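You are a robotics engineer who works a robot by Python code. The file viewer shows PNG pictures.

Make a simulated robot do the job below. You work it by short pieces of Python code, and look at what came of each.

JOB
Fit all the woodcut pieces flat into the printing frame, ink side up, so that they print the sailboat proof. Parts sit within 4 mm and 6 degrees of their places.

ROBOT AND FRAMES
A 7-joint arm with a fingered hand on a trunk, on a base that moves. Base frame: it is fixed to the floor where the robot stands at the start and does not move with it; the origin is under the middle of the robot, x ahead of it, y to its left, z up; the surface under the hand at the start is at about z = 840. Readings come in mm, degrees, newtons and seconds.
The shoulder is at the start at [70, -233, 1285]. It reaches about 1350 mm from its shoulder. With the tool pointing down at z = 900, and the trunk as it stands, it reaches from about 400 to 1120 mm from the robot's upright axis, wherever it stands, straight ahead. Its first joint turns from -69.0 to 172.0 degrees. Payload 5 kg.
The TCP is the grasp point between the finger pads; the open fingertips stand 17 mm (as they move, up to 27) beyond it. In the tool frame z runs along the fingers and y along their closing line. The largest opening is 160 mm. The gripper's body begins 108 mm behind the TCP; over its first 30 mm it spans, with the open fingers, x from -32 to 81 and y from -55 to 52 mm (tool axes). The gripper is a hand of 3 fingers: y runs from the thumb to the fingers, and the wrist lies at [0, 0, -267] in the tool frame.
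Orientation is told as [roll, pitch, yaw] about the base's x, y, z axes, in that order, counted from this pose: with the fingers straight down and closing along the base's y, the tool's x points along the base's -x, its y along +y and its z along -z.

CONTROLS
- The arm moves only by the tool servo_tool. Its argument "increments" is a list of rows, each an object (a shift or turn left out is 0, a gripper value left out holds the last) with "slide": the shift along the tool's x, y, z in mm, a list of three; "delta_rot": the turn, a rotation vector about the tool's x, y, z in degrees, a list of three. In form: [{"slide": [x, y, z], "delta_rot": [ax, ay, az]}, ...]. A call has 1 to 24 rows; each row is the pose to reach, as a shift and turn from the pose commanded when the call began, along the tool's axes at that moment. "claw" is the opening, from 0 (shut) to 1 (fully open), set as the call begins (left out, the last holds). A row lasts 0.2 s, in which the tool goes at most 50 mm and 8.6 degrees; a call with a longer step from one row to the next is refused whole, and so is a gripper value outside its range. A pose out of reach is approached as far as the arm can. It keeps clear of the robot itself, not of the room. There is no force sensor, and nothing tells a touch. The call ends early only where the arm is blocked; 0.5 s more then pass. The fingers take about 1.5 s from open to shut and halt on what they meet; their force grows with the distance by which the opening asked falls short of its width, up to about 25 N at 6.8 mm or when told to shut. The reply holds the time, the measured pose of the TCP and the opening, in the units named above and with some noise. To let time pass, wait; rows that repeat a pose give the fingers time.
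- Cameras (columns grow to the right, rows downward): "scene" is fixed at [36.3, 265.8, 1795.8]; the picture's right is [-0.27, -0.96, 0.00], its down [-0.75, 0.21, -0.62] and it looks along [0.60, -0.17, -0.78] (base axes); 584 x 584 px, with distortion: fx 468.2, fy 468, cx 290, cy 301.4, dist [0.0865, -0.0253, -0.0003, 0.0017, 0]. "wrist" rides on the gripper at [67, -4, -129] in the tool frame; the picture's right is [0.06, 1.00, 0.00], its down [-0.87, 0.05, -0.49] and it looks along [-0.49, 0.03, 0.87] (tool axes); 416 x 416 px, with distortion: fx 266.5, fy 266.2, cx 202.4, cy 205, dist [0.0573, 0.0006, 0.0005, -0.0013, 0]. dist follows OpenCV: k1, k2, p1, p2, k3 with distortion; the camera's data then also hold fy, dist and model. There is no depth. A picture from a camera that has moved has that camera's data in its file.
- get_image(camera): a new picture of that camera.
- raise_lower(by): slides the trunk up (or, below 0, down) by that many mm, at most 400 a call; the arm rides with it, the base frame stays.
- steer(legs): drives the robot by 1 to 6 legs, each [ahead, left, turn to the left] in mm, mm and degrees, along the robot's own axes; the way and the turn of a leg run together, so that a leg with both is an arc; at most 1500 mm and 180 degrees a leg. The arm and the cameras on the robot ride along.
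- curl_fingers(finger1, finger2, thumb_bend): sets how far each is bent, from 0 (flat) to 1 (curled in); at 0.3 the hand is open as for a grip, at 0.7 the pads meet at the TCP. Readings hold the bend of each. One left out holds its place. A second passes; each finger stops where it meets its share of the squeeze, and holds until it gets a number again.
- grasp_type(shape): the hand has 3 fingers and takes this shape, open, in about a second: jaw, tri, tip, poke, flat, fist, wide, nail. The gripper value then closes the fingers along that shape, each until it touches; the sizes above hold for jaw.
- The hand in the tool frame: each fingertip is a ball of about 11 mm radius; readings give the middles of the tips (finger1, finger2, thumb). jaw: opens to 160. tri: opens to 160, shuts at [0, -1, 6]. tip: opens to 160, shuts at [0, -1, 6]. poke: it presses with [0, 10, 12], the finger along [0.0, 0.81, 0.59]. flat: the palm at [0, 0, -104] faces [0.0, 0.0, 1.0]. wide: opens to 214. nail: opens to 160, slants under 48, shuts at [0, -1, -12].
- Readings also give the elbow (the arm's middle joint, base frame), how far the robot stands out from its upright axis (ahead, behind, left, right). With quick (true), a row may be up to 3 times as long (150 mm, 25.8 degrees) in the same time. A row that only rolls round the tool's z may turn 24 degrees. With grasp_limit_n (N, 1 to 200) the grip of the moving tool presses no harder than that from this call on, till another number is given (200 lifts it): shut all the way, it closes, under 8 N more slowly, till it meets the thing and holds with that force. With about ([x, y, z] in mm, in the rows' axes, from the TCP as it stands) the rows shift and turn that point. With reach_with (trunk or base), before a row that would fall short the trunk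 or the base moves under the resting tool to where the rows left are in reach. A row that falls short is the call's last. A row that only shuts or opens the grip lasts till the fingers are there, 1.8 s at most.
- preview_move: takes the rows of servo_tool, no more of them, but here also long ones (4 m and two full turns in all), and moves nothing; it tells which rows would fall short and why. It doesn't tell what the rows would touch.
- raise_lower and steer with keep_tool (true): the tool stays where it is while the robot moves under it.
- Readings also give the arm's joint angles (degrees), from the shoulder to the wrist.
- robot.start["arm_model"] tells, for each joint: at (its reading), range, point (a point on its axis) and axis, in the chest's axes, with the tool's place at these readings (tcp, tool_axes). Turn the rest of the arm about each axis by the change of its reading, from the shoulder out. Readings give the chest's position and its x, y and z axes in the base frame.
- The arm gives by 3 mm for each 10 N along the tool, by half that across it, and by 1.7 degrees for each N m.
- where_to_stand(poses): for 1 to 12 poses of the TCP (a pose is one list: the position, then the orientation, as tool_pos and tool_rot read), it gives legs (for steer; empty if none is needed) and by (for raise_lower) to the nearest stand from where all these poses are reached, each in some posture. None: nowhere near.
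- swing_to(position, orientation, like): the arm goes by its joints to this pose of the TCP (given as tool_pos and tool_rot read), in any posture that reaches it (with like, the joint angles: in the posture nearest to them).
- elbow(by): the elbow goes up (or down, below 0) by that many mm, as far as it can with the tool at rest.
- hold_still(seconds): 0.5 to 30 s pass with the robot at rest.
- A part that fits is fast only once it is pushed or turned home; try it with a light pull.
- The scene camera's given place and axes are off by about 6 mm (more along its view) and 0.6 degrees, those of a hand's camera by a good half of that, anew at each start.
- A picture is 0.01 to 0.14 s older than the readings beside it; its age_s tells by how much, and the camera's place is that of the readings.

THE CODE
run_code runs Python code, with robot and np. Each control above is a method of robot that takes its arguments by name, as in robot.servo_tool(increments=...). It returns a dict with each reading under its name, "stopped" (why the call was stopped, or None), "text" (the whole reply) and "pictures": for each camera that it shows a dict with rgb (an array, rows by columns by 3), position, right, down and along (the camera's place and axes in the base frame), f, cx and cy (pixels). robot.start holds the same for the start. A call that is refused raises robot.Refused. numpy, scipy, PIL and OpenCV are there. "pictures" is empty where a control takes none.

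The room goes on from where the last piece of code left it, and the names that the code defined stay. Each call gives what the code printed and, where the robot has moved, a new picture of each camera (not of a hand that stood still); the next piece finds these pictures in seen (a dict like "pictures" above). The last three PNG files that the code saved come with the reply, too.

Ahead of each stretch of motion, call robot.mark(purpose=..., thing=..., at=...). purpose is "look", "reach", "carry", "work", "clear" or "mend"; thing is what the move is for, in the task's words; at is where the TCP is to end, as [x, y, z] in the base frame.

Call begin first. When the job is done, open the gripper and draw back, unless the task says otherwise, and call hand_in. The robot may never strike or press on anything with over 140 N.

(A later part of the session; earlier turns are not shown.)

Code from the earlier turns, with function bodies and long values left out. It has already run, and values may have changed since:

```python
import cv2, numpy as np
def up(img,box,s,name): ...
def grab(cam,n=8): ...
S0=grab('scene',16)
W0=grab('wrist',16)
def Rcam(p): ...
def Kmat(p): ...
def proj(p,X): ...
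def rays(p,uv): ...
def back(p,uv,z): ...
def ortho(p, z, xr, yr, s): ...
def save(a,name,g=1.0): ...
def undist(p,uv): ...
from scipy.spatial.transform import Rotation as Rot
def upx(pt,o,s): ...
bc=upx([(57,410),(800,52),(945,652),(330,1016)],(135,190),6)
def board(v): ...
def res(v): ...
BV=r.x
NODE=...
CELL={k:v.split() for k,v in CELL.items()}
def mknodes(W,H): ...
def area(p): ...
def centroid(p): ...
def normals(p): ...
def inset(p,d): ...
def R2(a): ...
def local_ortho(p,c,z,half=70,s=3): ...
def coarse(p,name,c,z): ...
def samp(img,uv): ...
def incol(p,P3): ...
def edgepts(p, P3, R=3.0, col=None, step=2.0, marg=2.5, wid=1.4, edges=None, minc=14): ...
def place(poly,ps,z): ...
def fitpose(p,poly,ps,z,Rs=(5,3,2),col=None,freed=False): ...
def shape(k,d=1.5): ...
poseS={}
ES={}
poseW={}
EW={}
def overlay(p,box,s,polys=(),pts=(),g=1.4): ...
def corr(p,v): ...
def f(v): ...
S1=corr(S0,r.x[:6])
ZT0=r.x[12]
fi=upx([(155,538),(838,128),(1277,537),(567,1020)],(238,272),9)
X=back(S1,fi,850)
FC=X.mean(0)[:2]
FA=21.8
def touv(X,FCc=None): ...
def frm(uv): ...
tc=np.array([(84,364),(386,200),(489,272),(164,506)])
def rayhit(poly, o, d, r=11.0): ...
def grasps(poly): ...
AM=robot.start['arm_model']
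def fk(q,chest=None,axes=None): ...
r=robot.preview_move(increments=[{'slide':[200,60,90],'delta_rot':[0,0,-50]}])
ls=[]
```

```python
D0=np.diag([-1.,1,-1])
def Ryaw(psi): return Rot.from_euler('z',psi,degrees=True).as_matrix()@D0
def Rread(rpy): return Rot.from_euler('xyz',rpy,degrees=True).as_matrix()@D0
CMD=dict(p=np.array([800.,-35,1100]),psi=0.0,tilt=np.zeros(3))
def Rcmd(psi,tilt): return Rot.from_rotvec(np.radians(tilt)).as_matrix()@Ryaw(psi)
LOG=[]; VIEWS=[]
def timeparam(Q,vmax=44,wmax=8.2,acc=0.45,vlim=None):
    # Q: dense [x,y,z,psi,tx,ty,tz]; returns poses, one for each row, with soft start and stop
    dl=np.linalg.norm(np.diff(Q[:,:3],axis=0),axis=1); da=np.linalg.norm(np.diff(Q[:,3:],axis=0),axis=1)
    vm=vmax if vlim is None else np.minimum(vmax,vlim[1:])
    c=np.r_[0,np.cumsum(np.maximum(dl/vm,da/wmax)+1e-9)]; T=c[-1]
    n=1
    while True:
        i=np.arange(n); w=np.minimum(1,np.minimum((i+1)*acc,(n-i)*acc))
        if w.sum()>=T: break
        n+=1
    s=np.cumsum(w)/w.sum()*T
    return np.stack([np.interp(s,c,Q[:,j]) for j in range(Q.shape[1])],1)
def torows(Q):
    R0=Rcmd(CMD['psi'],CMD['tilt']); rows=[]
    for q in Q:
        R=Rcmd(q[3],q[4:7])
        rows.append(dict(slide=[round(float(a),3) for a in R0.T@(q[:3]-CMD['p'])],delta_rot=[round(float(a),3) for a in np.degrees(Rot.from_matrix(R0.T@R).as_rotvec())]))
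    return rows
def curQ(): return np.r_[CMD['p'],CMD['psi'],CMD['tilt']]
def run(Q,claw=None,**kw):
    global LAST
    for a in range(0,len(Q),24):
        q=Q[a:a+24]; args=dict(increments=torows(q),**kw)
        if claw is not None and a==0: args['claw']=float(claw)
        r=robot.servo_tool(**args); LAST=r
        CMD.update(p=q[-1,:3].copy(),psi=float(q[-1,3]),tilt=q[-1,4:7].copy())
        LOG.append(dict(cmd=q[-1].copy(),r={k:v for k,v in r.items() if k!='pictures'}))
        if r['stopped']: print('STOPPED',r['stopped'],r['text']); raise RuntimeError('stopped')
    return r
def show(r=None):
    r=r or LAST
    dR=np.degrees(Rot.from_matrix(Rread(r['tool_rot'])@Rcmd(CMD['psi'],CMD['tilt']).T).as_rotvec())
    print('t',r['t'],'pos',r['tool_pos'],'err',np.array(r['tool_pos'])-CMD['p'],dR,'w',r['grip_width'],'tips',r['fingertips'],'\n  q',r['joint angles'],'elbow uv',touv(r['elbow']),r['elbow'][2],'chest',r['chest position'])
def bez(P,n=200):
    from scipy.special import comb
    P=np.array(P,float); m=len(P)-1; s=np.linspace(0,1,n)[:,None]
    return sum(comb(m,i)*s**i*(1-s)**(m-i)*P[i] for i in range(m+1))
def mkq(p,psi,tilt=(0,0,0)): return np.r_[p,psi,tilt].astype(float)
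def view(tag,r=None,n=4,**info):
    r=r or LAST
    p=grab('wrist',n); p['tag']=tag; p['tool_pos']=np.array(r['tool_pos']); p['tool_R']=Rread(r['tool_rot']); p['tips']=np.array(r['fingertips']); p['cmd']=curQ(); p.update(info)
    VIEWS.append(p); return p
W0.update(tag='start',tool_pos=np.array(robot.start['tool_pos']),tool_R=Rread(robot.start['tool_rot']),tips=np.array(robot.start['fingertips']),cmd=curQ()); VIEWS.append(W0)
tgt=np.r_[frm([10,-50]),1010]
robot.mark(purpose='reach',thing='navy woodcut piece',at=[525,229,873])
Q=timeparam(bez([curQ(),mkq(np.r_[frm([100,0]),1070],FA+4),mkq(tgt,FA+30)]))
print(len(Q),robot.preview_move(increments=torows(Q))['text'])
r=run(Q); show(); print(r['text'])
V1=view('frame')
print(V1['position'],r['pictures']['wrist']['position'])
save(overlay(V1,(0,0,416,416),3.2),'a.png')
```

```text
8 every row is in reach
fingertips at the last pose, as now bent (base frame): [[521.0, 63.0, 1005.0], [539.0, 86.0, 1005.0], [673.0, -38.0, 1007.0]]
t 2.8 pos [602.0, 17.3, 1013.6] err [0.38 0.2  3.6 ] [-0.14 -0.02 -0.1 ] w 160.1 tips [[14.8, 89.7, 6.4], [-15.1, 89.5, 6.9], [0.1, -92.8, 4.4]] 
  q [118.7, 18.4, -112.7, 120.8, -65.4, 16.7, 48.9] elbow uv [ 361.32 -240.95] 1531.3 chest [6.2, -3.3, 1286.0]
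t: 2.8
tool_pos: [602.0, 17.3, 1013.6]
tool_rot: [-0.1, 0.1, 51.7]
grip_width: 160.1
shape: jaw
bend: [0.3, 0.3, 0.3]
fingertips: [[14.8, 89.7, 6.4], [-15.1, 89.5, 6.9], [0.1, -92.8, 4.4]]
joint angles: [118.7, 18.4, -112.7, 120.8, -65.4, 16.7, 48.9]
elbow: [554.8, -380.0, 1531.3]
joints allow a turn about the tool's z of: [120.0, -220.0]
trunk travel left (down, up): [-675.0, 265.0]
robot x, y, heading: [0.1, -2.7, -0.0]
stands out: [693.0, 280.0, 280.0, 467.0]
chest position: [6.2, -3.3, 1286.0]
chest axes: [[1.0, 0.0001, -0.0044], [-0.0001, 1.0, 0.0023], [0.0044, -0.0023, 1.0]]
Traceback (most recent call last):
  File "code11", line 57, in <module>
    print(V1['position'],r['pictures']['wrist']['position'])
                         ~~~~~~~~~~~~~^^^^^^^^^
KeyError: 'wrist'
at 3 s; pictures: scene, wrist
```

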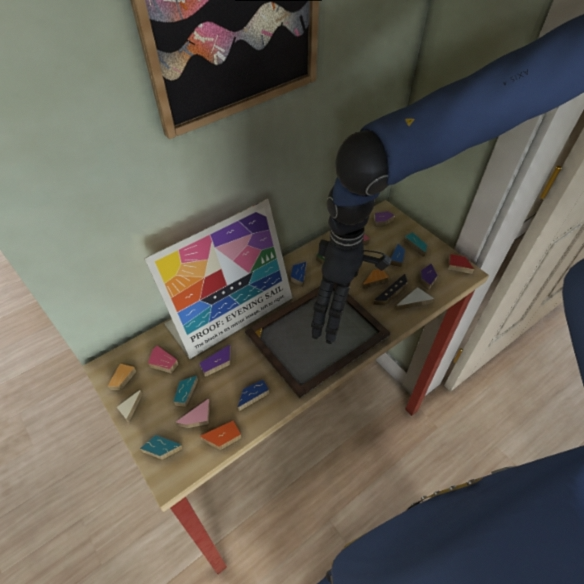

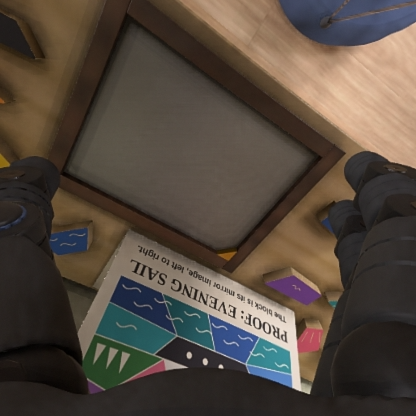

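```python
print(V1['position'],seen['wrist']['position'],V1['tool_R'].T@(V1['position']-V1['tool_pos']),W0['tool_R'].T@(W0['position']-W0['tool_pos']))
print((Rcam(V1)@V1['tool_R']).round(4),(Rcam(W0)@W0['tool_R']).round(4))
print(np.array2string(Rcam(V1)@V1['tool_R'],precision=4),np.array2string(Rcam(W0)@W0['tool_R'],precision=4))
save(overlay(V1,(30,0,360,320),4.6,g=2),'a.png')
save(overlay(V1,(190,215,340,320),10,g=2),'b.png')
```

```text
[ 563.8  -36.1 1142.4] [ 563.8  -36.1 1142.4] [  65.81   -3.34 -128.68] [  66.82   -3.4  -128.38]
[[ 0.06  1.    0.  ]
 [-0.87  0.05 -0.49]
 [-0.49  0.03  0.87]] [[ 0.06  1.    0.  ]
 [-0.87  0.05 -0.49]
 [-0.49  0.03  0.87]]
[[ 0.0622  0.9981  0.001 ]
 [-0.8693  0.0547 -0.4912]
 [-0.4903  0.0297  0.871 ]] [[ 0.0614  0.9981  0.002 ]
 [-0.8687  0.0544 -0.4923]
 [-0.4915  0.0284  0.8704]]
at 3 s; pictures: a.png, b.png
```

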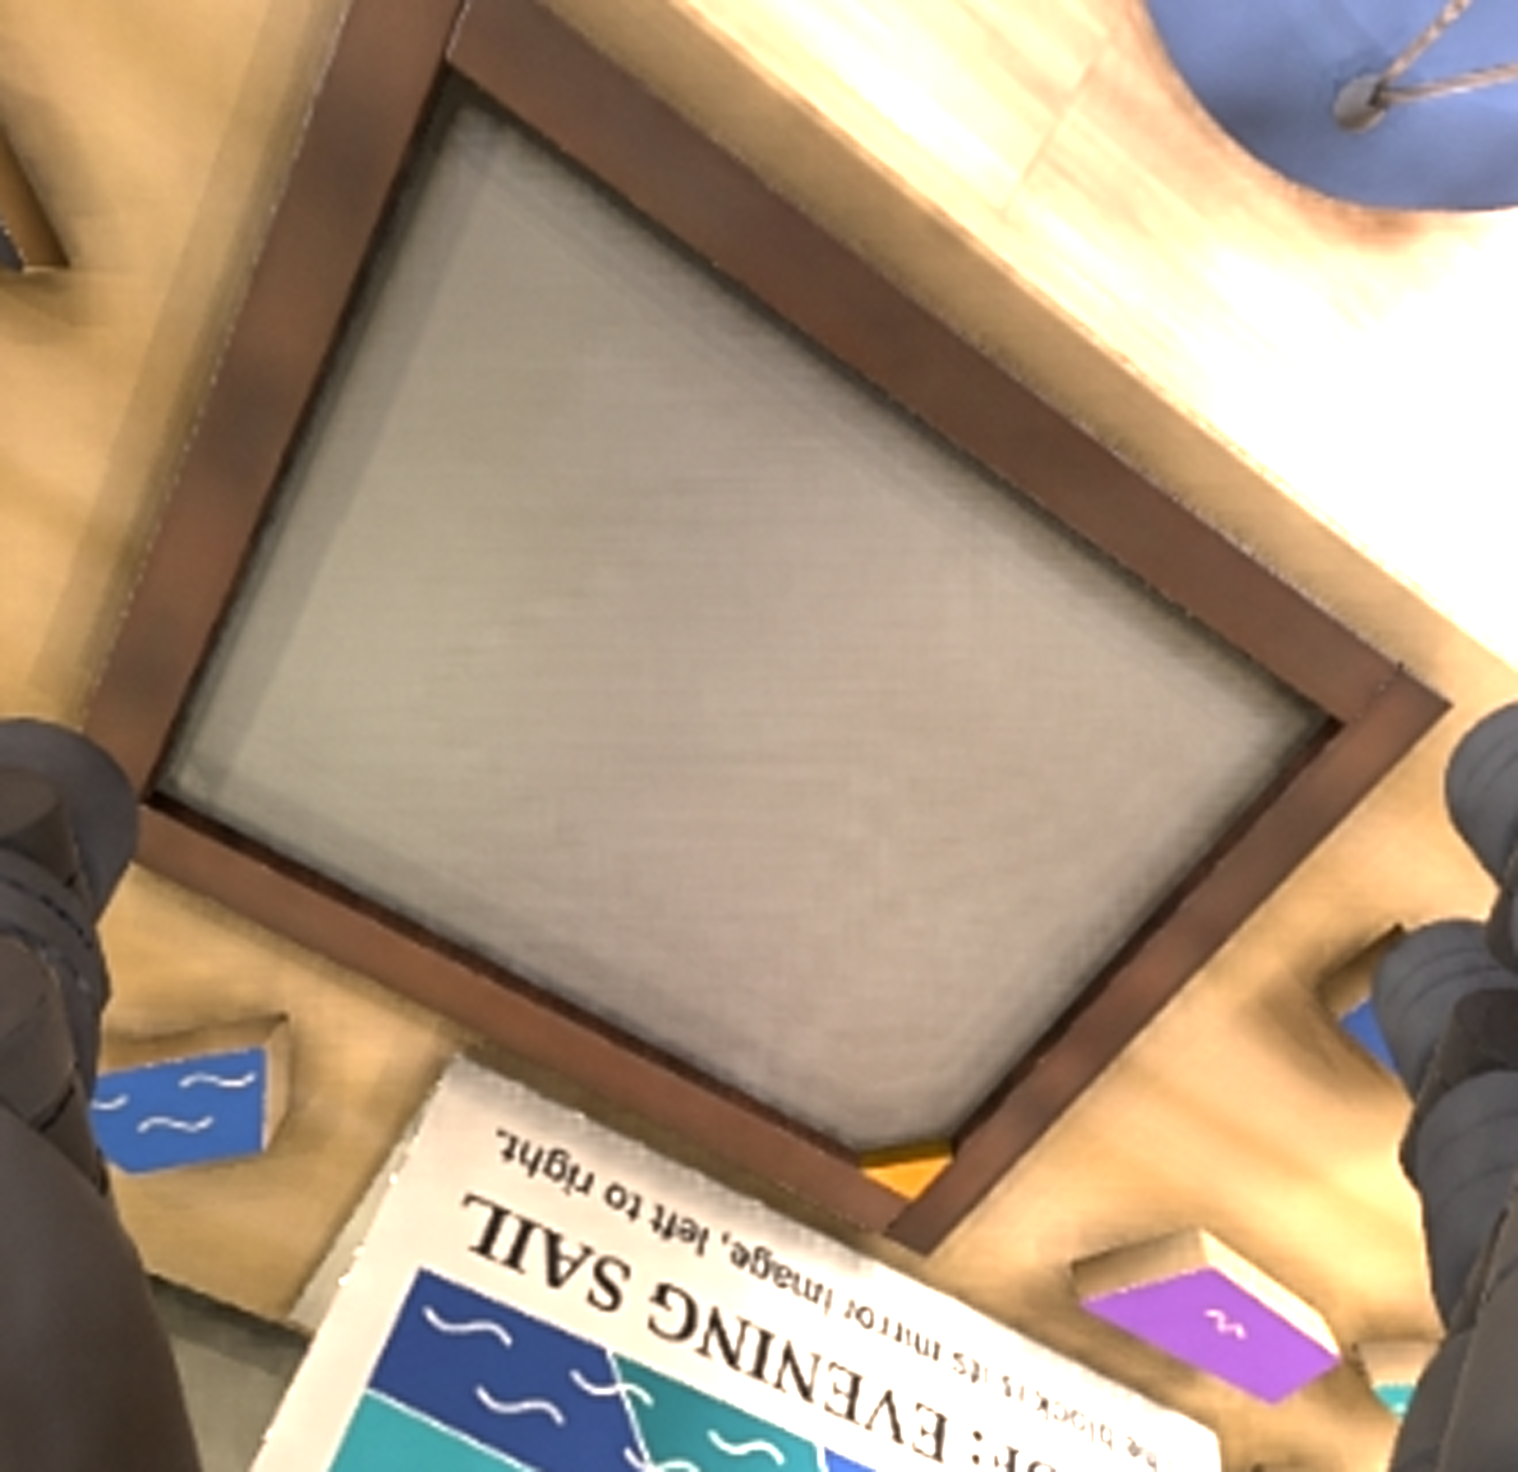

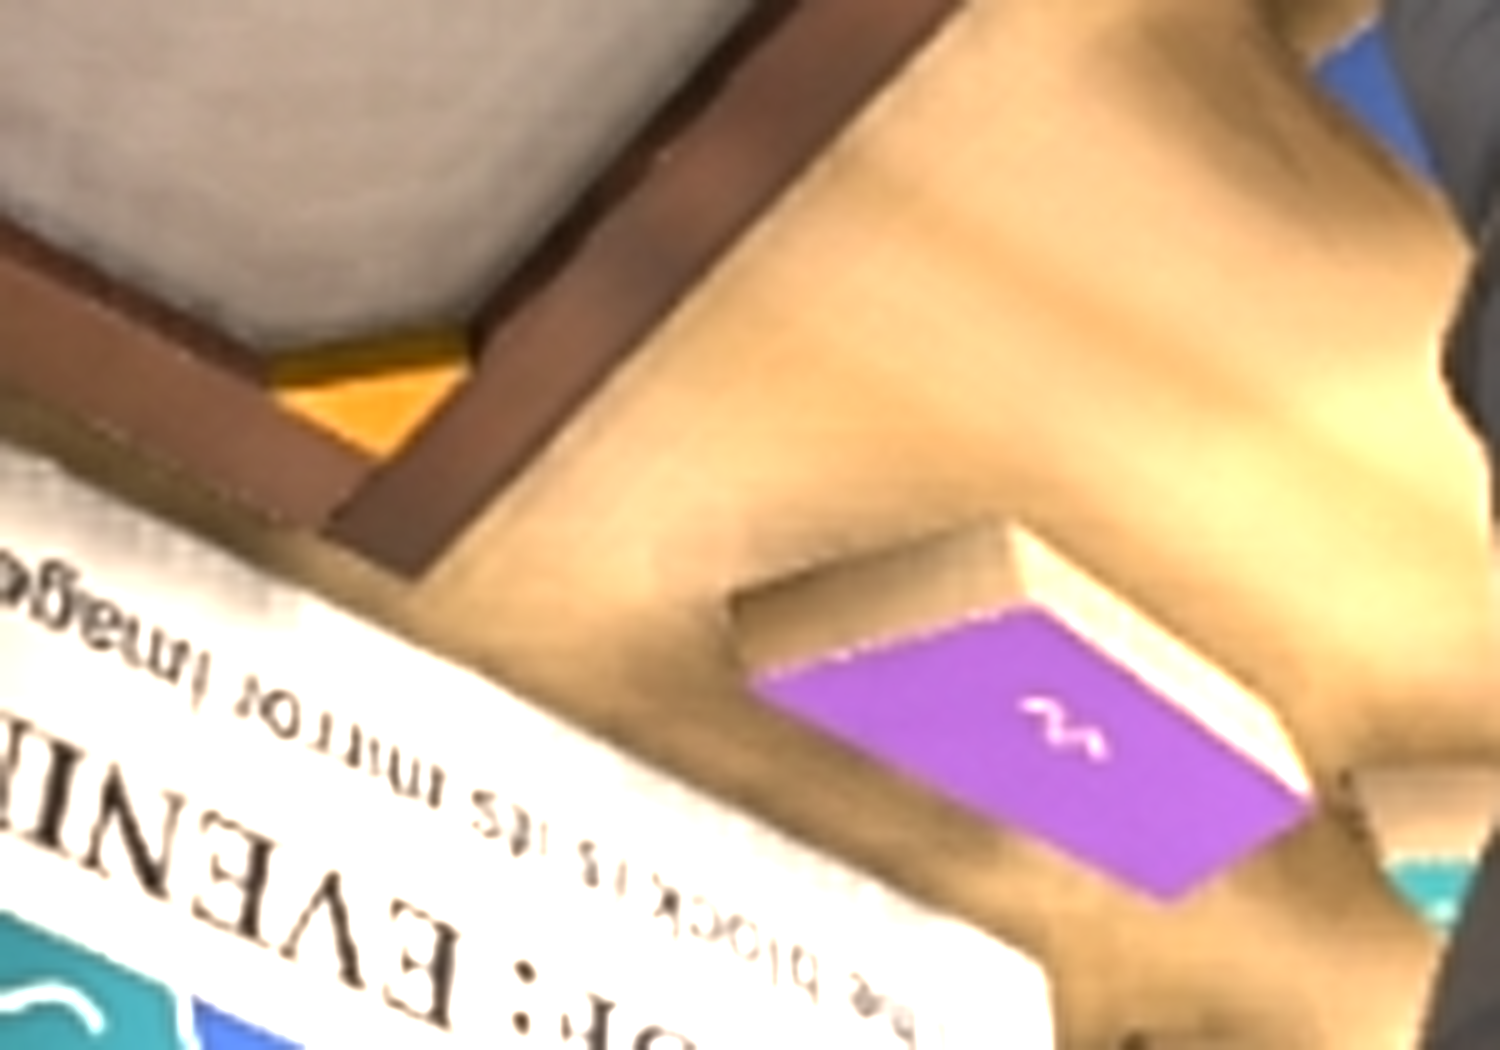

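```python
def lineedge(p,A,B,inside,R=2.0,step=3.0,marg=4,wid=1.2,minc=10,ok=None):
    img=p['rgb']; H,W=img.shape[:2]; A=np.array(A,float); B=np.array(B,float)
    s=np.linspace(0,1,400); X=A+s[:,None]*(B-A); q=proj(p,X)
    good=(q[:,0]>R+4)&(q[:,0]<W-R-5)&(q[:,1]>R+4)&(q[:,1]<H-R-5)
    if good.sum()<5: return np.zeros((0,2))
    X=X[good]; q=q[good]; c=np.r_[0,np.cumsum(np.linalg.norm(np.diff(q,axis=0),axis=1))]
    cs=np.arange(marg,c[-1]-marg,step)
    if len(cs)==0: return np.zeros((0,2))
    X=np.stack([np.interp(cs,c,X[:,j]) for j in range(3)],1)
    if ok is not None: X=X[ok(X)]
    if len(X)==0: return np.zeros((0,2))
    q=proj(p,X); t=proj(p,X+(B-A)*1e-3)-q; t/=np.linalg.norm(t,axis=1)[:,None]
    nn=np.c_[t[:,1],-t[:,0]]; nn*=-np.sign(((proj(p,X+inside)-q)*nn).sum(1))[:,None]
    ts=np.arange(-R-wid,R+wid+0.01,0.1); k=int(round(wid/0.1))
    g=q[:,None,:]+ts[None,:,None]*nn[:,None,:]
    pr=(samp(img,g)+samp(img,g+t[:,None,:])+samp(img,g-t[:,None,:]))/3
    out=[]
    for j in range(len(q)):
        if p.get('mask') is not None and p['mask'][int(round(q[j,1])),int(round(q[j,0]))]: continue
        f=pr[j]; ci=f[:-2*k]; co=f[2*k:]; cm=f[k:-k]; d=co-ci; dd=(d*d).sum(1)+1e-6; fr=((cm-ci)*d).sum(1)/dd
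        brown=(ci[:,0]>1.2*ci[:,1])&(ci[:,0]>1.35*ci[:,2])&(ci[:,0]>30)&(ci[:,0]<100)&(ci[:,1]<0.8*ci[:,0])
        idx=np.where((fr[:-1]<0.5)&(fr[1:]>=0.5)&(dd[:-1]>minc**2)&brown[:-1])[0]
        if len(idx)==0: continue
        m=idx[np.argmax(dd[idx]**.5*np.exp(-0.5*(ts[k+idx]/R)**2))]
        out.append(q[j]+(ts[k+m]+0.1*(0.5-fr[m])/(fr[m+1]-fr[m]))*nn[j])
    return np.array(out).reshape(-1,2)
# manual corners for a start
pts={'inFR':{'V1':upx([(142,800)],(30,0),4.6),'W0':upx([(343,507)],(150,0),6),'S':fi[1:2]},
     'inNR':{'V1':upx([(446,60)],(30,0),4.6),'S':fi[2:3]},
     'inNL':{'V1':upx([(1345,720)],(30,0),4.6),'S':fi[3:4]},
     'inFL':{'V1':upx([(382,462)],(190,215),10),'W0':upx([(1570,20)],(150,0),6),'S':fi[0:1]},
     'gold':{'V1':upx([(272,392)],(190,215),10),'W0':upx([(1466,64)],(150,0),6)}}
def tri(obs):
    A=np.zeros((3,3)); b=np.zeros(3)
    for p,uv in obs:
        d=rays(p,uv)[0]; d/=np.linalg.norm(d); M=np.eye(3)-np.outer(d,d); A+=M; b+=M@p['position']
    X=np.linalg.solve(A,b); return X,[np.round(proj(p,X)-np.ravel(uv),1) for p,uv in obs]
cam={'V1':V1,'W0':W0,'S':S1}
for k,o in pts.items():
    X,e=tri([(cam[c],uv) for c,uv in o.items() if c!='S' or len(o)==2]); print(k,X,touv(X),e)
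for z in(846,850):
    X=back(V1,np.concatenate([pts[k]['V1'] for k in('inFL','inFR','inNR','inNL')]),z); print(z,touv(X).tolist(),np.linalg.norm(X-np.roll(X,-1,0),axis=1))
X,e=tri([(V1,upx([(265,1048)],(30,0),4.6)),(W0,proj(W0,place(shape('blue',.5),poseW['blue'],855))[2])]);print(X,e)
X,e=tri([(V1,upx([(265,1048)],(30,0),4.6)),(W0,proj(W0,place(shape('blue',.5),poseW['blue'],855))[3])]);print(X,e)
```

```text
inFR [767.26 -30.74 853.36] [115.93  86.02] [array([-0.5, -0.5]), array([0.6, 0. ])]
inNR [601.07 -97.14 857.6 ] [115.87 -92.94] [array([-0.3, -0.9]), array([-0.3, -0. ])]
inNL [512.44 122.19 853.56] [-120.69  -93.79] [array([-0.4,  1.2]), array([0.5, 0.3])]
inFL [678.06 186.22 855.66] [-118.63   83.77] [array([-1.2, -1.3]), array([ 3., -1.])]
gold [684.74 170.67 853.25] [-101.72   84.2 ] [array([-0.5, -0.5]), array([ 1.1, -0.3])]
846 [[-127.04356531000693, 91.08465268913248], [116.99969038135532, 91.18559129785062], [118.26149960444793, -92.03355815835175], [-124.3448853828784, -94.70154825484849]] [244.04 183.22 242.62 185.81]
850 [[-124.7170257817625, 88.44008885826372], [116.0327986587042, 88.53966527253228], [117.27757941724765, -92.2068910735999], [-122.05476528684895, -94.83887590563653]] [240.75 180.75 239.35 183.3 ]
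[794.71  37.48 857.46] [array([-0.6, -0.6]), array([ 0.8, -0. ])]
[897.61  45.52 739.13] [array([-13.1,  -7.4]), array([13. , -2.8])]
at 3 s; pictures: none, as the robot has not moved
```

```python
from scipy.sparse import lil_matrix
NK=list(NODE); 
# model state
M=dict(he=np.zeros(6),sc=r0.x[:6] if 'r0' in globals() else np.array([-1.16,5.94,-10.26,.23,.11,.43]),
       fr=np.array([*frm([-3,-3]),FA-90+0.3]),fd=np.array([237.,180.,16.,853.]),zt=np.array([858.]),d=np.array([0.8]),zb=np.array([863.]))
M['nodes']=np.array([mknodes(238,176)[k] for k in NK]); NODES0=M['nodes'].copy()
IDX={k:[NK.index(n) for n in v] for k,v in CELL.items()}
CEN0={k:centroid(NODES0[IDX[k]]) for k in CELL}
def shp(k,m=None):
    m=m or M; return inset(m['nodes'][IDX[k]],m['d'][0])-CEN0[k]
for k in poseS:
    c=back(S1,proj(S0,np.r_[poseS[k][:2],855]),858)[0]; M['T_'+k]=np.r_[c[:2],poseS[k][2]+0.4]
M['T_green']=np.r_[back(W0,proj(W0,np.r_[poseW['green'][:2],855]),858)[0][:2]+[3,-2],303.]
def wcam(p,m=None,dv=True):
    m=m or M; q=dict(p); R=Rcam(p); v=m['he']
    pos=p['position']+R.T@v[:3]; R=Rot.from_rotvec(np.radians(v[3:])).as_matrix().T@R
    if dv and ('V_%d'%p.get('id',-1)) in m:
        w=m['V_%d'%p['id']]; Rw=Rot.from_rotvec(np.radians(w[3:])).as_matrix()
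        pos=p['tool_pos']+Rw@(pos-p['tool_pos'])+w[:3]; R=R@Rw.T
    q.update(position=pos,right=R[0],down=R[1],along=R[2]); return q
def getcam(p,m=None):
    m=m or M
    return corr(p,m['sc']) if p['f']>400 else wcam(p,m)
def framepolys(m=None):
    m=m or M; w,h,b,z=m['fd']; r=np.array([[-1,1],[1,1],[1,-1],[-1,-1.]])
    return r*[w/2,h/2],r*[w/2+b,h/2+b]
def fingermask(p,grow=3.0):
    # mask of the hand in a wrist picture, from a capsule model
    c=wcam(p,dv=False); m=np.zeros((416,416),np.uint8)
    for t in p['tips']:
        sg=np.sign(t[1]); kn=t+[0,0,-30]; base=np.array([t[0],sg*48,-100])
        for a,b,r0_,r1_ in((t,kn,11.5,14),(kn,base,14.5,16)):
            for s in np.linspace(0,1,14):
                X=p['tool_pos']+p['tool_R']@(a+s*(b-a)); rr=r0_+s*(r1_-r0_)
                d=X-c['position']; L=np.linalg.norm(d); d=d/L; e1=np.cross(d,[0.3,.5,.1]); e1/=np.linalg.norm(e1); e2=np.cross(d,e1)
                an=np.linspace(0,2*np.pi,16,endpoint=False)[:,None]
                uv=proj(c,X+rr*(np.cos(an)*e1+np.sin(an)*e2)); uv=uv[uv[:,0]>-5000]
                if len(uv)>2: cv2.fillConvexPoly(m,cv2.convexHull(np.round(uv).astype(np.int32)),1)
    m[362:]=1
    g=int(grow); return cv2.dilate(m,cv2.getStructuringElement(cv2.MORPH_ELLIPSE,(2*g+1,2*g+1)))
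OBS=[]   # dict(view, key, piece, ii, uv, n)
def normpix(p,uv):
    return np.c_[undist(p,uv),np.ones(len(uv))]
def addobs(p,key,piece,E):
    E=np.array(E)
    OBS[:]=[o for o in OBS if not(o['view'] is p and o['key']==key)]
    if len(E)<6: return 0
    OBS.append(dict(view=p,key=key,piece=piece,ii=E[:,0].astype(int),uv=E[:,1:],n=normpix(p,E[:,1:]))); return len(E)
def frameedges(p,R=2.0,cover=None):
    c=getcam(p); fi_,fo_=framepolys(); z=M['fd'][3]; E=[]
    for j,(poly,sg) in enumerate(((fi_,1),(fo_,-1))):
        P3=place(poly,M['fr'],z); N=normals(P3[:,:2])
        for i in range(4):
            A,B=P3[i],P3[(i+1)%4]
            if j==1 and (c['position'][:2]-A[:2])@N[i]>-5: continue   # outer wall in sight
            if j==0 and i==0: A=A+(B-A)*0.1
            if j==0 and i==3: B=B+(A-B)*0.13
            for uv in lineedge(c,A,B,np.r_[N[i]*sg,0],R,ok=cover): E.append((j*4+i,*uv))
    return E
def obsres(o,m,c=None):
    c=c or getcam(o['view'],m); k=o['key']
    if k=='fr':
        a,b=framepolys(m); z=m['fd'][3]; A=np.r_[place(a,m['fr'],z),place(b,m['fr'],z)]; B=np.r_[np.roll(A[:4],-1,0),np.roll(A[4:],-1,0)]
    elif k[0]=='H':
        v=m[k]; A=np.c_[shp(o['piece'],m)@R2(v[2]).T,np.zeros(len(IDX[o['piece']]))]@Rot.from_rotvec(np.radians([v[4],v[5],0])).as_matrix().T+v[[0,1,3]]; B=np.roll(A,-1,0)
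    else:
        A=place(shp(o['piece'],m),m[k],m['zt'][0] if k[0]=='T' else m['zb'][0]); B=np.roll(A,-1,0)
    R=Rcam(c); l=np.cross((A-c['position'])@R.T,(B-c['position'])@R.T); l/=np.linalg.norm(l[:,:2],axis=1)[:,None]
    return (l[o['ii']]*o['n']).sum(1)*c['f']
def prior(k,v,v0):
    if k=='he': return v/[2.5,2.5,2.5,.3,.3,.3]
    if k=='sc': return v/[5,5,7,.5,.5,.5]
    if k=='nodes':
        N=v.reshape(-1,2); g=lambda n:N[NK.index(n)]
        s=(N*NODES0).sum(0)/(NODES0**2).sum(0)
        out=list(((N-NODES0*s)/0.8).ravel())+list((s-1)/0.03)
        def col(ns):
            a,b=g(ns[0]),g(ns[-1]); t=(b-a)/np.linalg.norm(b-a)
            return [((g(n)-a)@[t[1],-t[0]])/0.02 for n in ns[1:-1]]
        for ns in('m1 j1 j2','m2 k3 k5','t2 m1 m2 m3 m4','l3 h1 m4 k5 h2 r3','h4 h5 h3'): out+=col(ns.split())
        out+=[(g(n)[1]-g('TL')[1])/.02 for n in 't1 t2 t3 c1'.split()]+[(g(n)[1]+g('TL')[1])/.02 for n in 'BL b1 b2 b3 BR'.split()]
        out+=[(g(n)[0]-g('TL')[0])/.02 for n in 'l1 l2 l3 l4 BL'.split()]+[(g(n)[0]+g('TL')[0])/.02 for n in 'c2 r1 r2 r3 r4 BR'.split()]
        return np.array(out)
    if k[0]=='V': return v/VSIG
    if k[0]=='H': return (v-v0)/[5,5,5,5,3,3]
    return (v-v0)/20
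VSIG=np.array([.3,.3,.3,.06,.06,.06])
def deps(o):
    p=o['view']; d=['sc'] if p['f']>400 else ['he','V_%d'%p['id']]
    if o['key']=='fr': return d+['fr','fd']
    return d+['nodes','d',o['key']]+(['zt'] if o['key'][0]=='T' else ['zb'] if o['key'][0]=='B' else [])
def bundle(fixed=(),iters=5,obs=None,verbose=True,only=None):
    obs=OBS if obs is None else obs
    keys=[]
    for o in obs:
        for k in deps(o):
            if k in M and k not in keys and k not in fixed and (only is None or k in only): keys.append(k)
    off=np.cumsum([0]+[M[k].size for k in keys]); O=dict(zip(keys,off)); n=off[-1]; V0={k:M[k].ravel().copy() for k in keys}
    for it in range(iters):
        H=np.zeros((n,n)); g=np.zeros(n); allr=[]
        for o in obs:
            c0=getcam(o['view']); r0_=obsres(o,M,c0); cols=[]; J=[]
            for k in deps(o):
                if k not in O: continue
                f=M[k].reshape(-1)
                js=range(f.size) if k!='nodes' else [2*i+a for i in IDX[o['piece']] for a in(0,1)]
                cam_=k in('he','sc') or k[0]=='V'
                for j in js:
                    f[j]+=1e-3; J.append((obsres(o,M,None if cam_ else c0)-r0_)/1e-3); f[j]-=1e-3; cols.append(O[k]+j)
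            if not cols: continue
            J=np.array(J).T; sig=0.9 if o['view']['f']>400 else 0.4
            cnt=np.bincount(o['ii'])[o['ii']]
            w=1/(1+(r0_/(0.3 if it>0 else 1.0))**2)/sig**2/np.maximum(1,cnt/12)
            H[np.ix_(cols,cols)]+=J.T@(J*w[:,None]); g[cols]+=J.T@(w*r0_); allr.append(r0_); o['res']=r0_
        for k in keys:
            f=M[k].reshape(-1); r0_=prior(k,f,V0[k]); J=np.array([(prior(k,f+1e-4*e,V0[k])-r0_)/1e-4 for e in np.eye(f.size)]).T
            sl=slice(O[k],O[k]+f.size); H[sl,sl]+=J.T@J; g[sl]+=J.T@r0_
        dx=-np.linalg.solve(H,g)
        for k in keys: M[k].reshape(-1)[:]+=dx[O[k]:O[k]+M[k].size]
    sd=np.sqrt(np.diag(np.linalg.inv(H))); SD={k:sd[O[k]:O[k]+M[k].size] for k in keys}
    if verbose:
        print('median res',np.median(np.abs(np.concatenate(allr))).round(3))
        for k in('he','sc','fr','fd','zt','zb','d'):
            if k in O: print(k,M[k],'+-',SD[k])
        print('layout',2*M['nodes'][NK.index('TL')])
    return SD
def prep(p):
    if 'id' not in p:
        p['id']=[i for i,q in enumerate(VIEWS) if q is p][0]; M['V_%d'%p['id']]=np.zeros(6); p['mask']=fingermask(p)
def seepiece(p,k,key=None,Rs=(4,2.5),col=None):
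    key=key or 'T_'+k; c=getcam(p); z=M['zt'][0] if key[0]=='T' else M['zb'][0]
    ps,d,e,E=fitpose(c,shp(k),M[key],z,Rs,col)
    if d is None: return None
    E=edgepts(c,place(shp(k),ps,z),1.5,col); addobs(p,key,k,E); return ps,len(E),np.median(np.abs(e))
prep(W0); prep(V1)
for k in EW: print(k,seepiece(W0,k))
for k in('blue','purple1'): print(k,seepiece(V1,k),M['T_'+k])
for k in ES: addobs(S0,'T_'+k,k,ES[k])
for R in(4,2,1.5):
    for p in(W0,V1): print(addobs(p,'fr',None,frameedges(p,R)))
    SD=bundle(iters=4)
def showview(p,box=(0,0,416,416),s=3.4,g=1.6,extra=()):
    c=getcam(p); polys=[place(a,M['fr'],M['fd'][3]) for a in framepolys()]
    for o in OBS:
        if o['view'] is p and o['key'][0] in 'TB': polys.append(place(shp(o['piece']),M[o['key']],M['zt' if o['key'][0]=='T' else 'zb'][0]))
    pts=[o['uv'] for o in OBS if o['view'] is p]
    im=overlay(c,box,s,polys+list(extra),np.concatenate(pts) if pts else (),g)
    if p.get('mask') is not None:
        mm=cv2.resize(p['mask'][box[1]:box[3],box[0]:box[2]],None,fx=s,fy=s,interpolation=cv2.INTER_NEAREST)
        cv2.drawContours(im,cv2.findContours(mm,cv2.RETR_LIST,cv2.CHAIN_APPROX_NONE)[0],-1,(255,0,0),1)
    return im
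save(showview(V1),'a.png'); save(showview(W0),'b.png'); print(M['V_0'],M['V_1'])
```

```text
blue (array([834.52,  36.18, 337.96]), 56, np.float64(0.5160127363853544))
green (array([880.58, -55.14, 303.25]), 41, np.float64(0.11407915498470089))
pink (array([ 913.69, -155.93,  323.84]), 45, np.float64(0.2589310824917028))
yellow (array([816.71, -96.31, 170.36]), 48, np.float64(0.2179694314368632))
orange (array([ 765.71, -149.8 ,  280.21]), 55, np.float64(0.23930003832794))
lblue (array([ 824.55, -238.9 ,  148.16]), 54, np.float64(0.2690272912590208))
hull (array([ 716.7 , -178.37,  299.52]), 85, np.float64(0.1313368158243815))
purple2 (array([ 975.57, -253.41,  254.03]), 23, np.float64(0.34925199068809576))
blue (array([832.88,  37.69, 336.67]), 41, np.float64(0.2981793132580801)) [838.06  37.35 337.22]
purple1 (array([625.24, 288.79, 105.77]), 51, np.float64(0.20869465630724449)) [626.14 293.25 105.83]
167
362
median res 0.107
he [ 0.53  0.58 -0.98  0.06  0.09  0.18] +- [1.33 1.58 2.19 0.15 0.17 0.19]
sc [ 2.58  1.27 -8.5   0.5   0.45  0.53] +- [3.81 4.13 5.1  0.19 0.22 0.21]
fr [639.2   47.21 -67.89] +- [1.12 1.44 0.23]
fd [240.65 180.71  17.2  852.21] +- [1.3  0.96 0.15 3.01]
zt [855.12] +- [3.01]
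d [0.26] +- [0.26]
layout [237.88 177.2 ]
172
447
median res 0.109
he [ 0.56  0.5  -0.99  0.07  0.1   0.16] +- [1.3  1.57 2.19 0.15 0.16 0.19]
sc [ 2.55  1.19 -8.7   0.49  0.45  0.54] +- [3.81 4.13 5.1  0.19 0.22 0.21]
fr [639.13  47.21 -67.92] +- [1.12 1.44 0.23]
fd [240.68 180.63  17.11 852.33] +- [1.29 0.96 0.13 3.  ]
zt [855.17] +- [3.]
d [0.33] +- [0.26]
layout [238.19 177.9 ]
165
447
median res 0.107
he [ 0.52  0.51 -1.02  0.07  0.1   0.16] +- [1.3  1.57 2.19 0.15 0.16 0.19]
sc [ 2.67  1.08 -8.93  0.49  0.45  0.54] +- [3.8  4.13 5.1  0.19 0.22 0.21]
fr [639.15  47.15 -67.92] +- [1.12 1.44 0.23]
fd [240.7  180.65  17.07 852.37] +- [1.29 0.96 0.13 3.  ]
zt [855.3] +- [3.]
d [0.38] +- [0.26]
layout [238.43 178.39]
[ 0.01 -0.01  0.13 -0.01 -0.    0.05] [-0.02  0.   -0.11  0.    0.01 -0.05]
at 3 s; pictures: a.png, b.png
```

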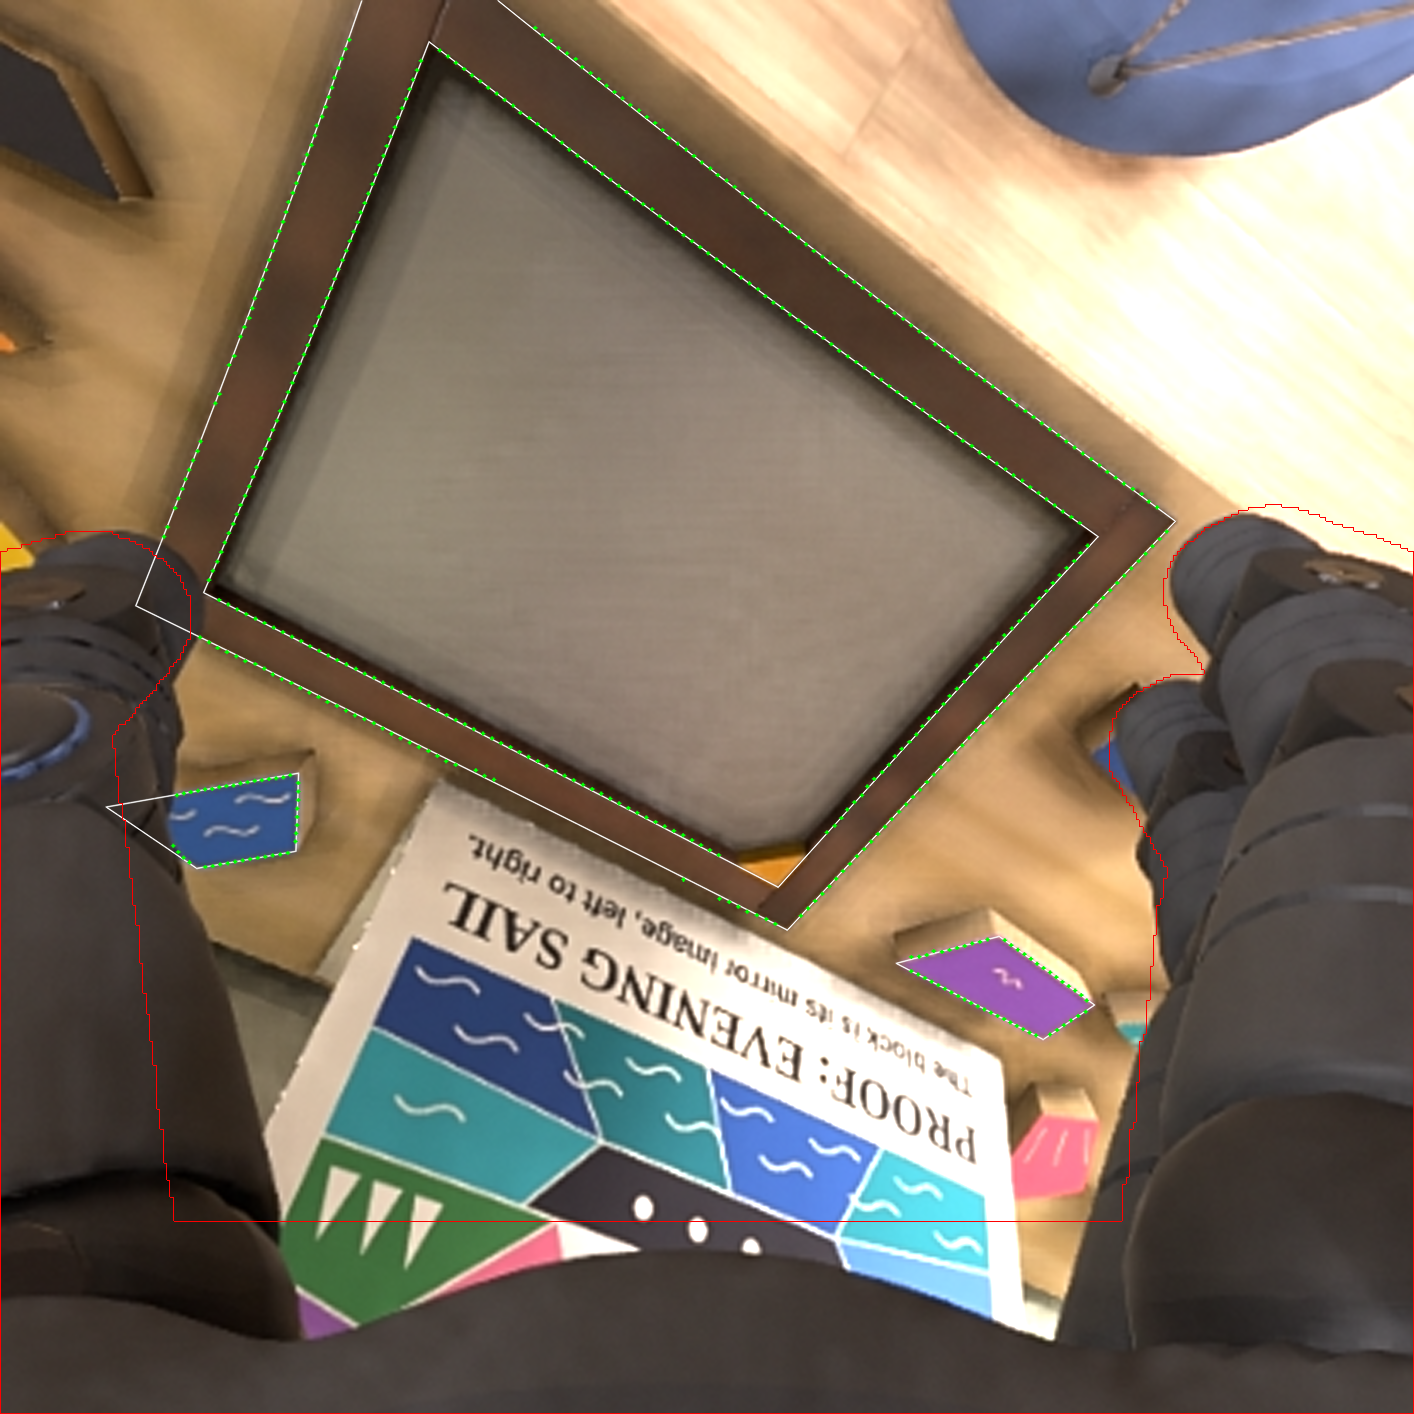

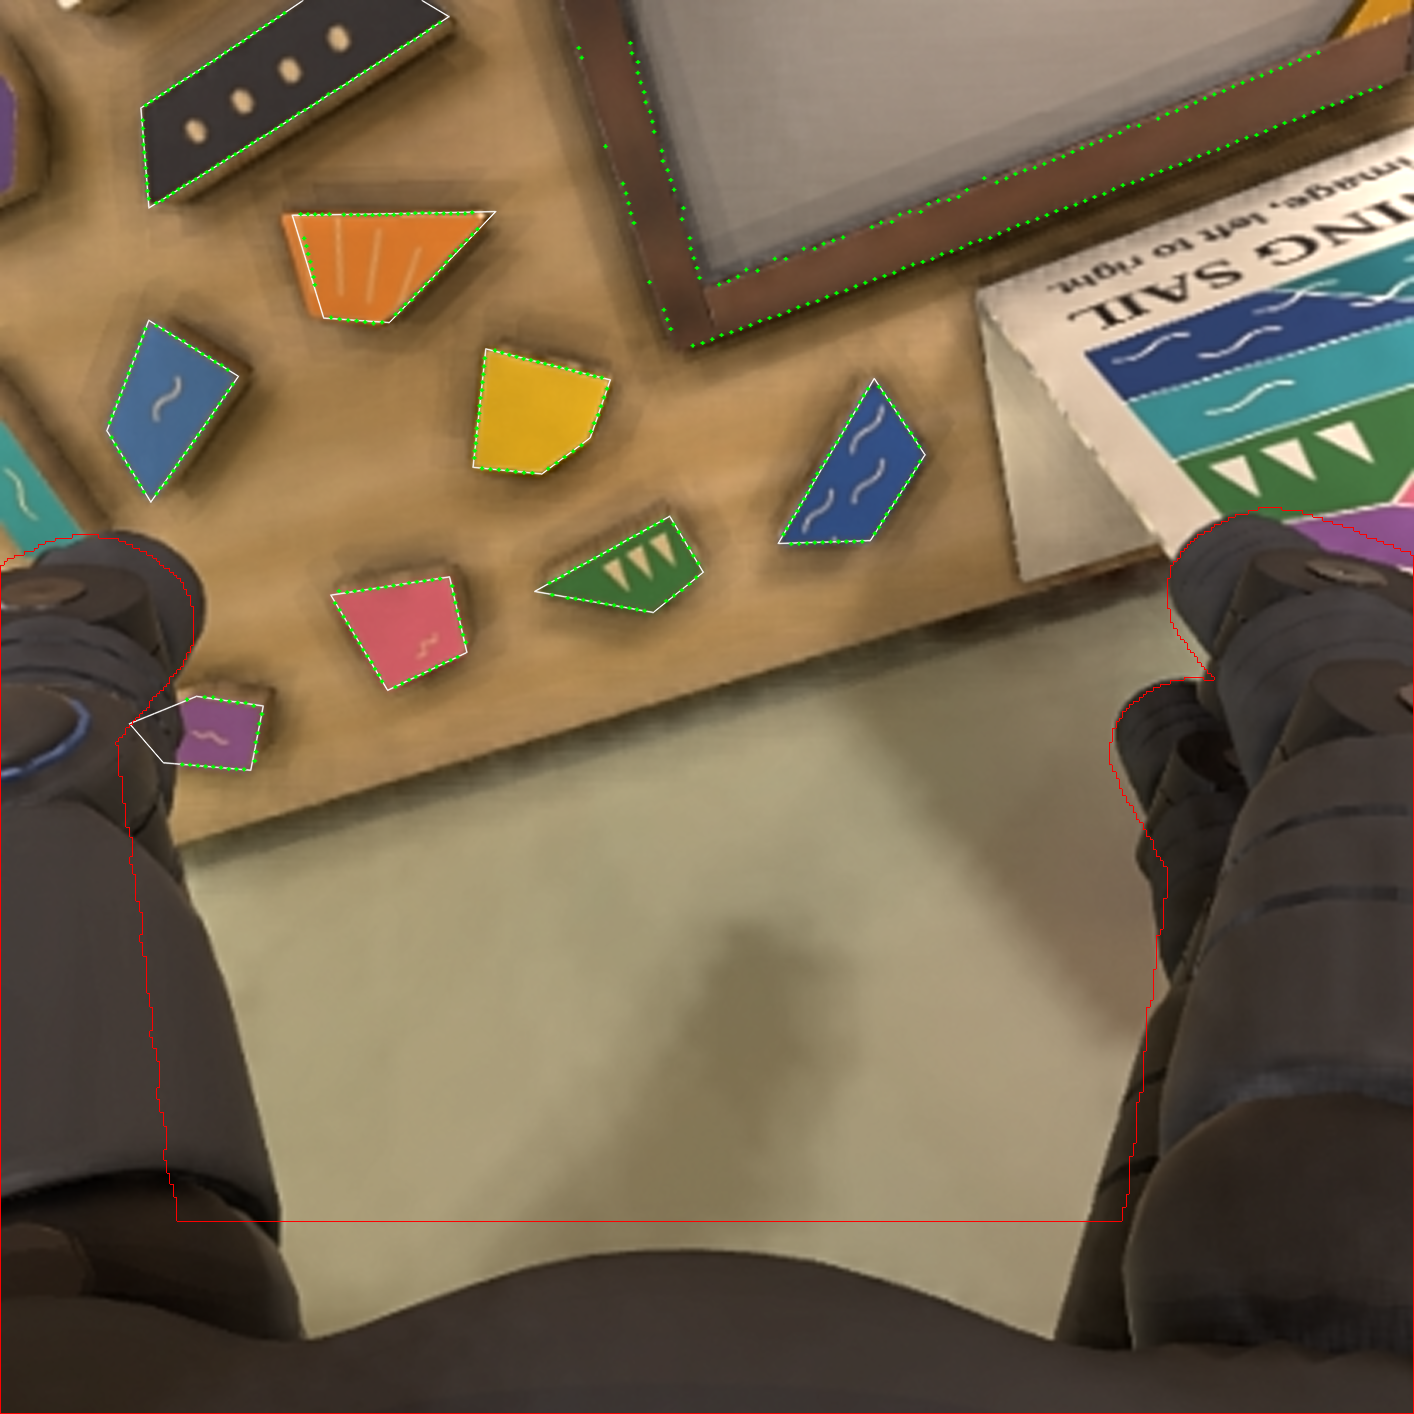

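```python
M['T_orange'][:2]+=[0,-3]
print(seepiece(W0,'orange',Rs=(2,1.5))); SD=bundle(iters=3)
FC=M['fr'][:2].copy(); FA=M['fr'][2]+90
def getgrasp(k,fa,ta=None):
    c=CELL[k]
    for g in grasps(shp(k)):
        if (c[g['fe']],c[(g['fe']+1)%len(c)])==tuple(fa.split()) and (ta is None or (c[g['te']],c[(g['te']+1)%len(c)])==tuple(ta.split())): return g
def grasppose(k,g,near=None):
    ps=M['T_'+k]; c=R2(ps[2])@g['c']+ps[:2]; y=R2(ps[2])@g['y']
    psi=np.degrees(np.arctan2(-y[0],y[1])); near=CMD['psi'] if near is None else near
    return c,(psi-near+180)%360-180+near
G=getgrasp('navy','h3 r4'); c,psi=grasppose('navy',G); print(G,c,psi)
q0=curQ(); q1=mkq([*c,910],psi)
Q=timeparam(bez([q0,mkq([*(0.3*q0[:2]+0.7*c),985],psi-10),mkq([*c,960],psi),q1]))
print(len(Q),robot.preview_move(increments=torows(Q))['text'])
r=run(Q,claw=0.31); show()
V=view('pick navy'); prep(V)
print(V['position']-V['tool_R']@[66.5,-3.5,-128.6])
print(seepiece(V,'navy',Rs=(8,4,2)),M['T_navy'])
save(showview(V),'a.png')
```

```text
(array([ 765.56, -153.35,  279.31]), 48, np.float64(0.11539412666859938))
median res 0.108
he [ 0.49  0.32 -0.97  0.02  0.11  0.17] +- [1.3  1.58 2.19 0.15 0.16 0.19]
sc [ 2.42  1.09 -7.8   0.51  0.47  0.54] +- [3.8  4.13 5.07 0.19 0.22 0.21]
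fr [639.26  47.37 -67.93] +- [1.12 1.44 0.23]
fd [240.97 180.86  17.08 852.03] +- [1.29 0.96 0.13 3.  ]
zt [855.05] +- [3.]
d [0.11] +- [0.26]
layout [237.14 175.64]
{'fe': 0, 'te': 2, 's': np.float64(0.0), 'al': np.float64(4.5428870205408725), 'm': np.float64(14.065874290604185), 'cost': np.float64(1.1357217551352181), 'w': np.float64(31.222512099063152), 'c': array([ 0.1 , -1.28]), 'y': array([-0.08,  1.  ]), 'phi': np.float64(-85.4570673618652)} [523.81 229.98] 108.21990223464816
9 every row is in reach
fingertips at the last pose, as now bent (base frame): [[442.0, 189.0, 906.0], [433.0, 218.0, 906.0], [610.0, 261.0, 907.0]]
t 5.0 pos [522.3, 234.0, 912.0] err [-1.51  4.02  2.  ] [ 0.13  0.25 -0.12] w 49.9 tips [[15.0, 32.0, 5.8], [-15.2, 31.2, 5.9], [-0.5, -38.3, 3.6]] 
  q [112.6, -6.7, -113.3, 111.4, -58.0, 11.8, 8.7] elbow uv [ 147.11 -114.29] 1488.6 chest [6.1, -1.7, 1284.8]
[522.25 235.11 912.05]
(array([522.54, 230.87, 103.86]), 115, np.float64(0.14403891956601456)) [522.59 229.58 103.68]
at 5 s; pictures: scene, wrist, a.png
```

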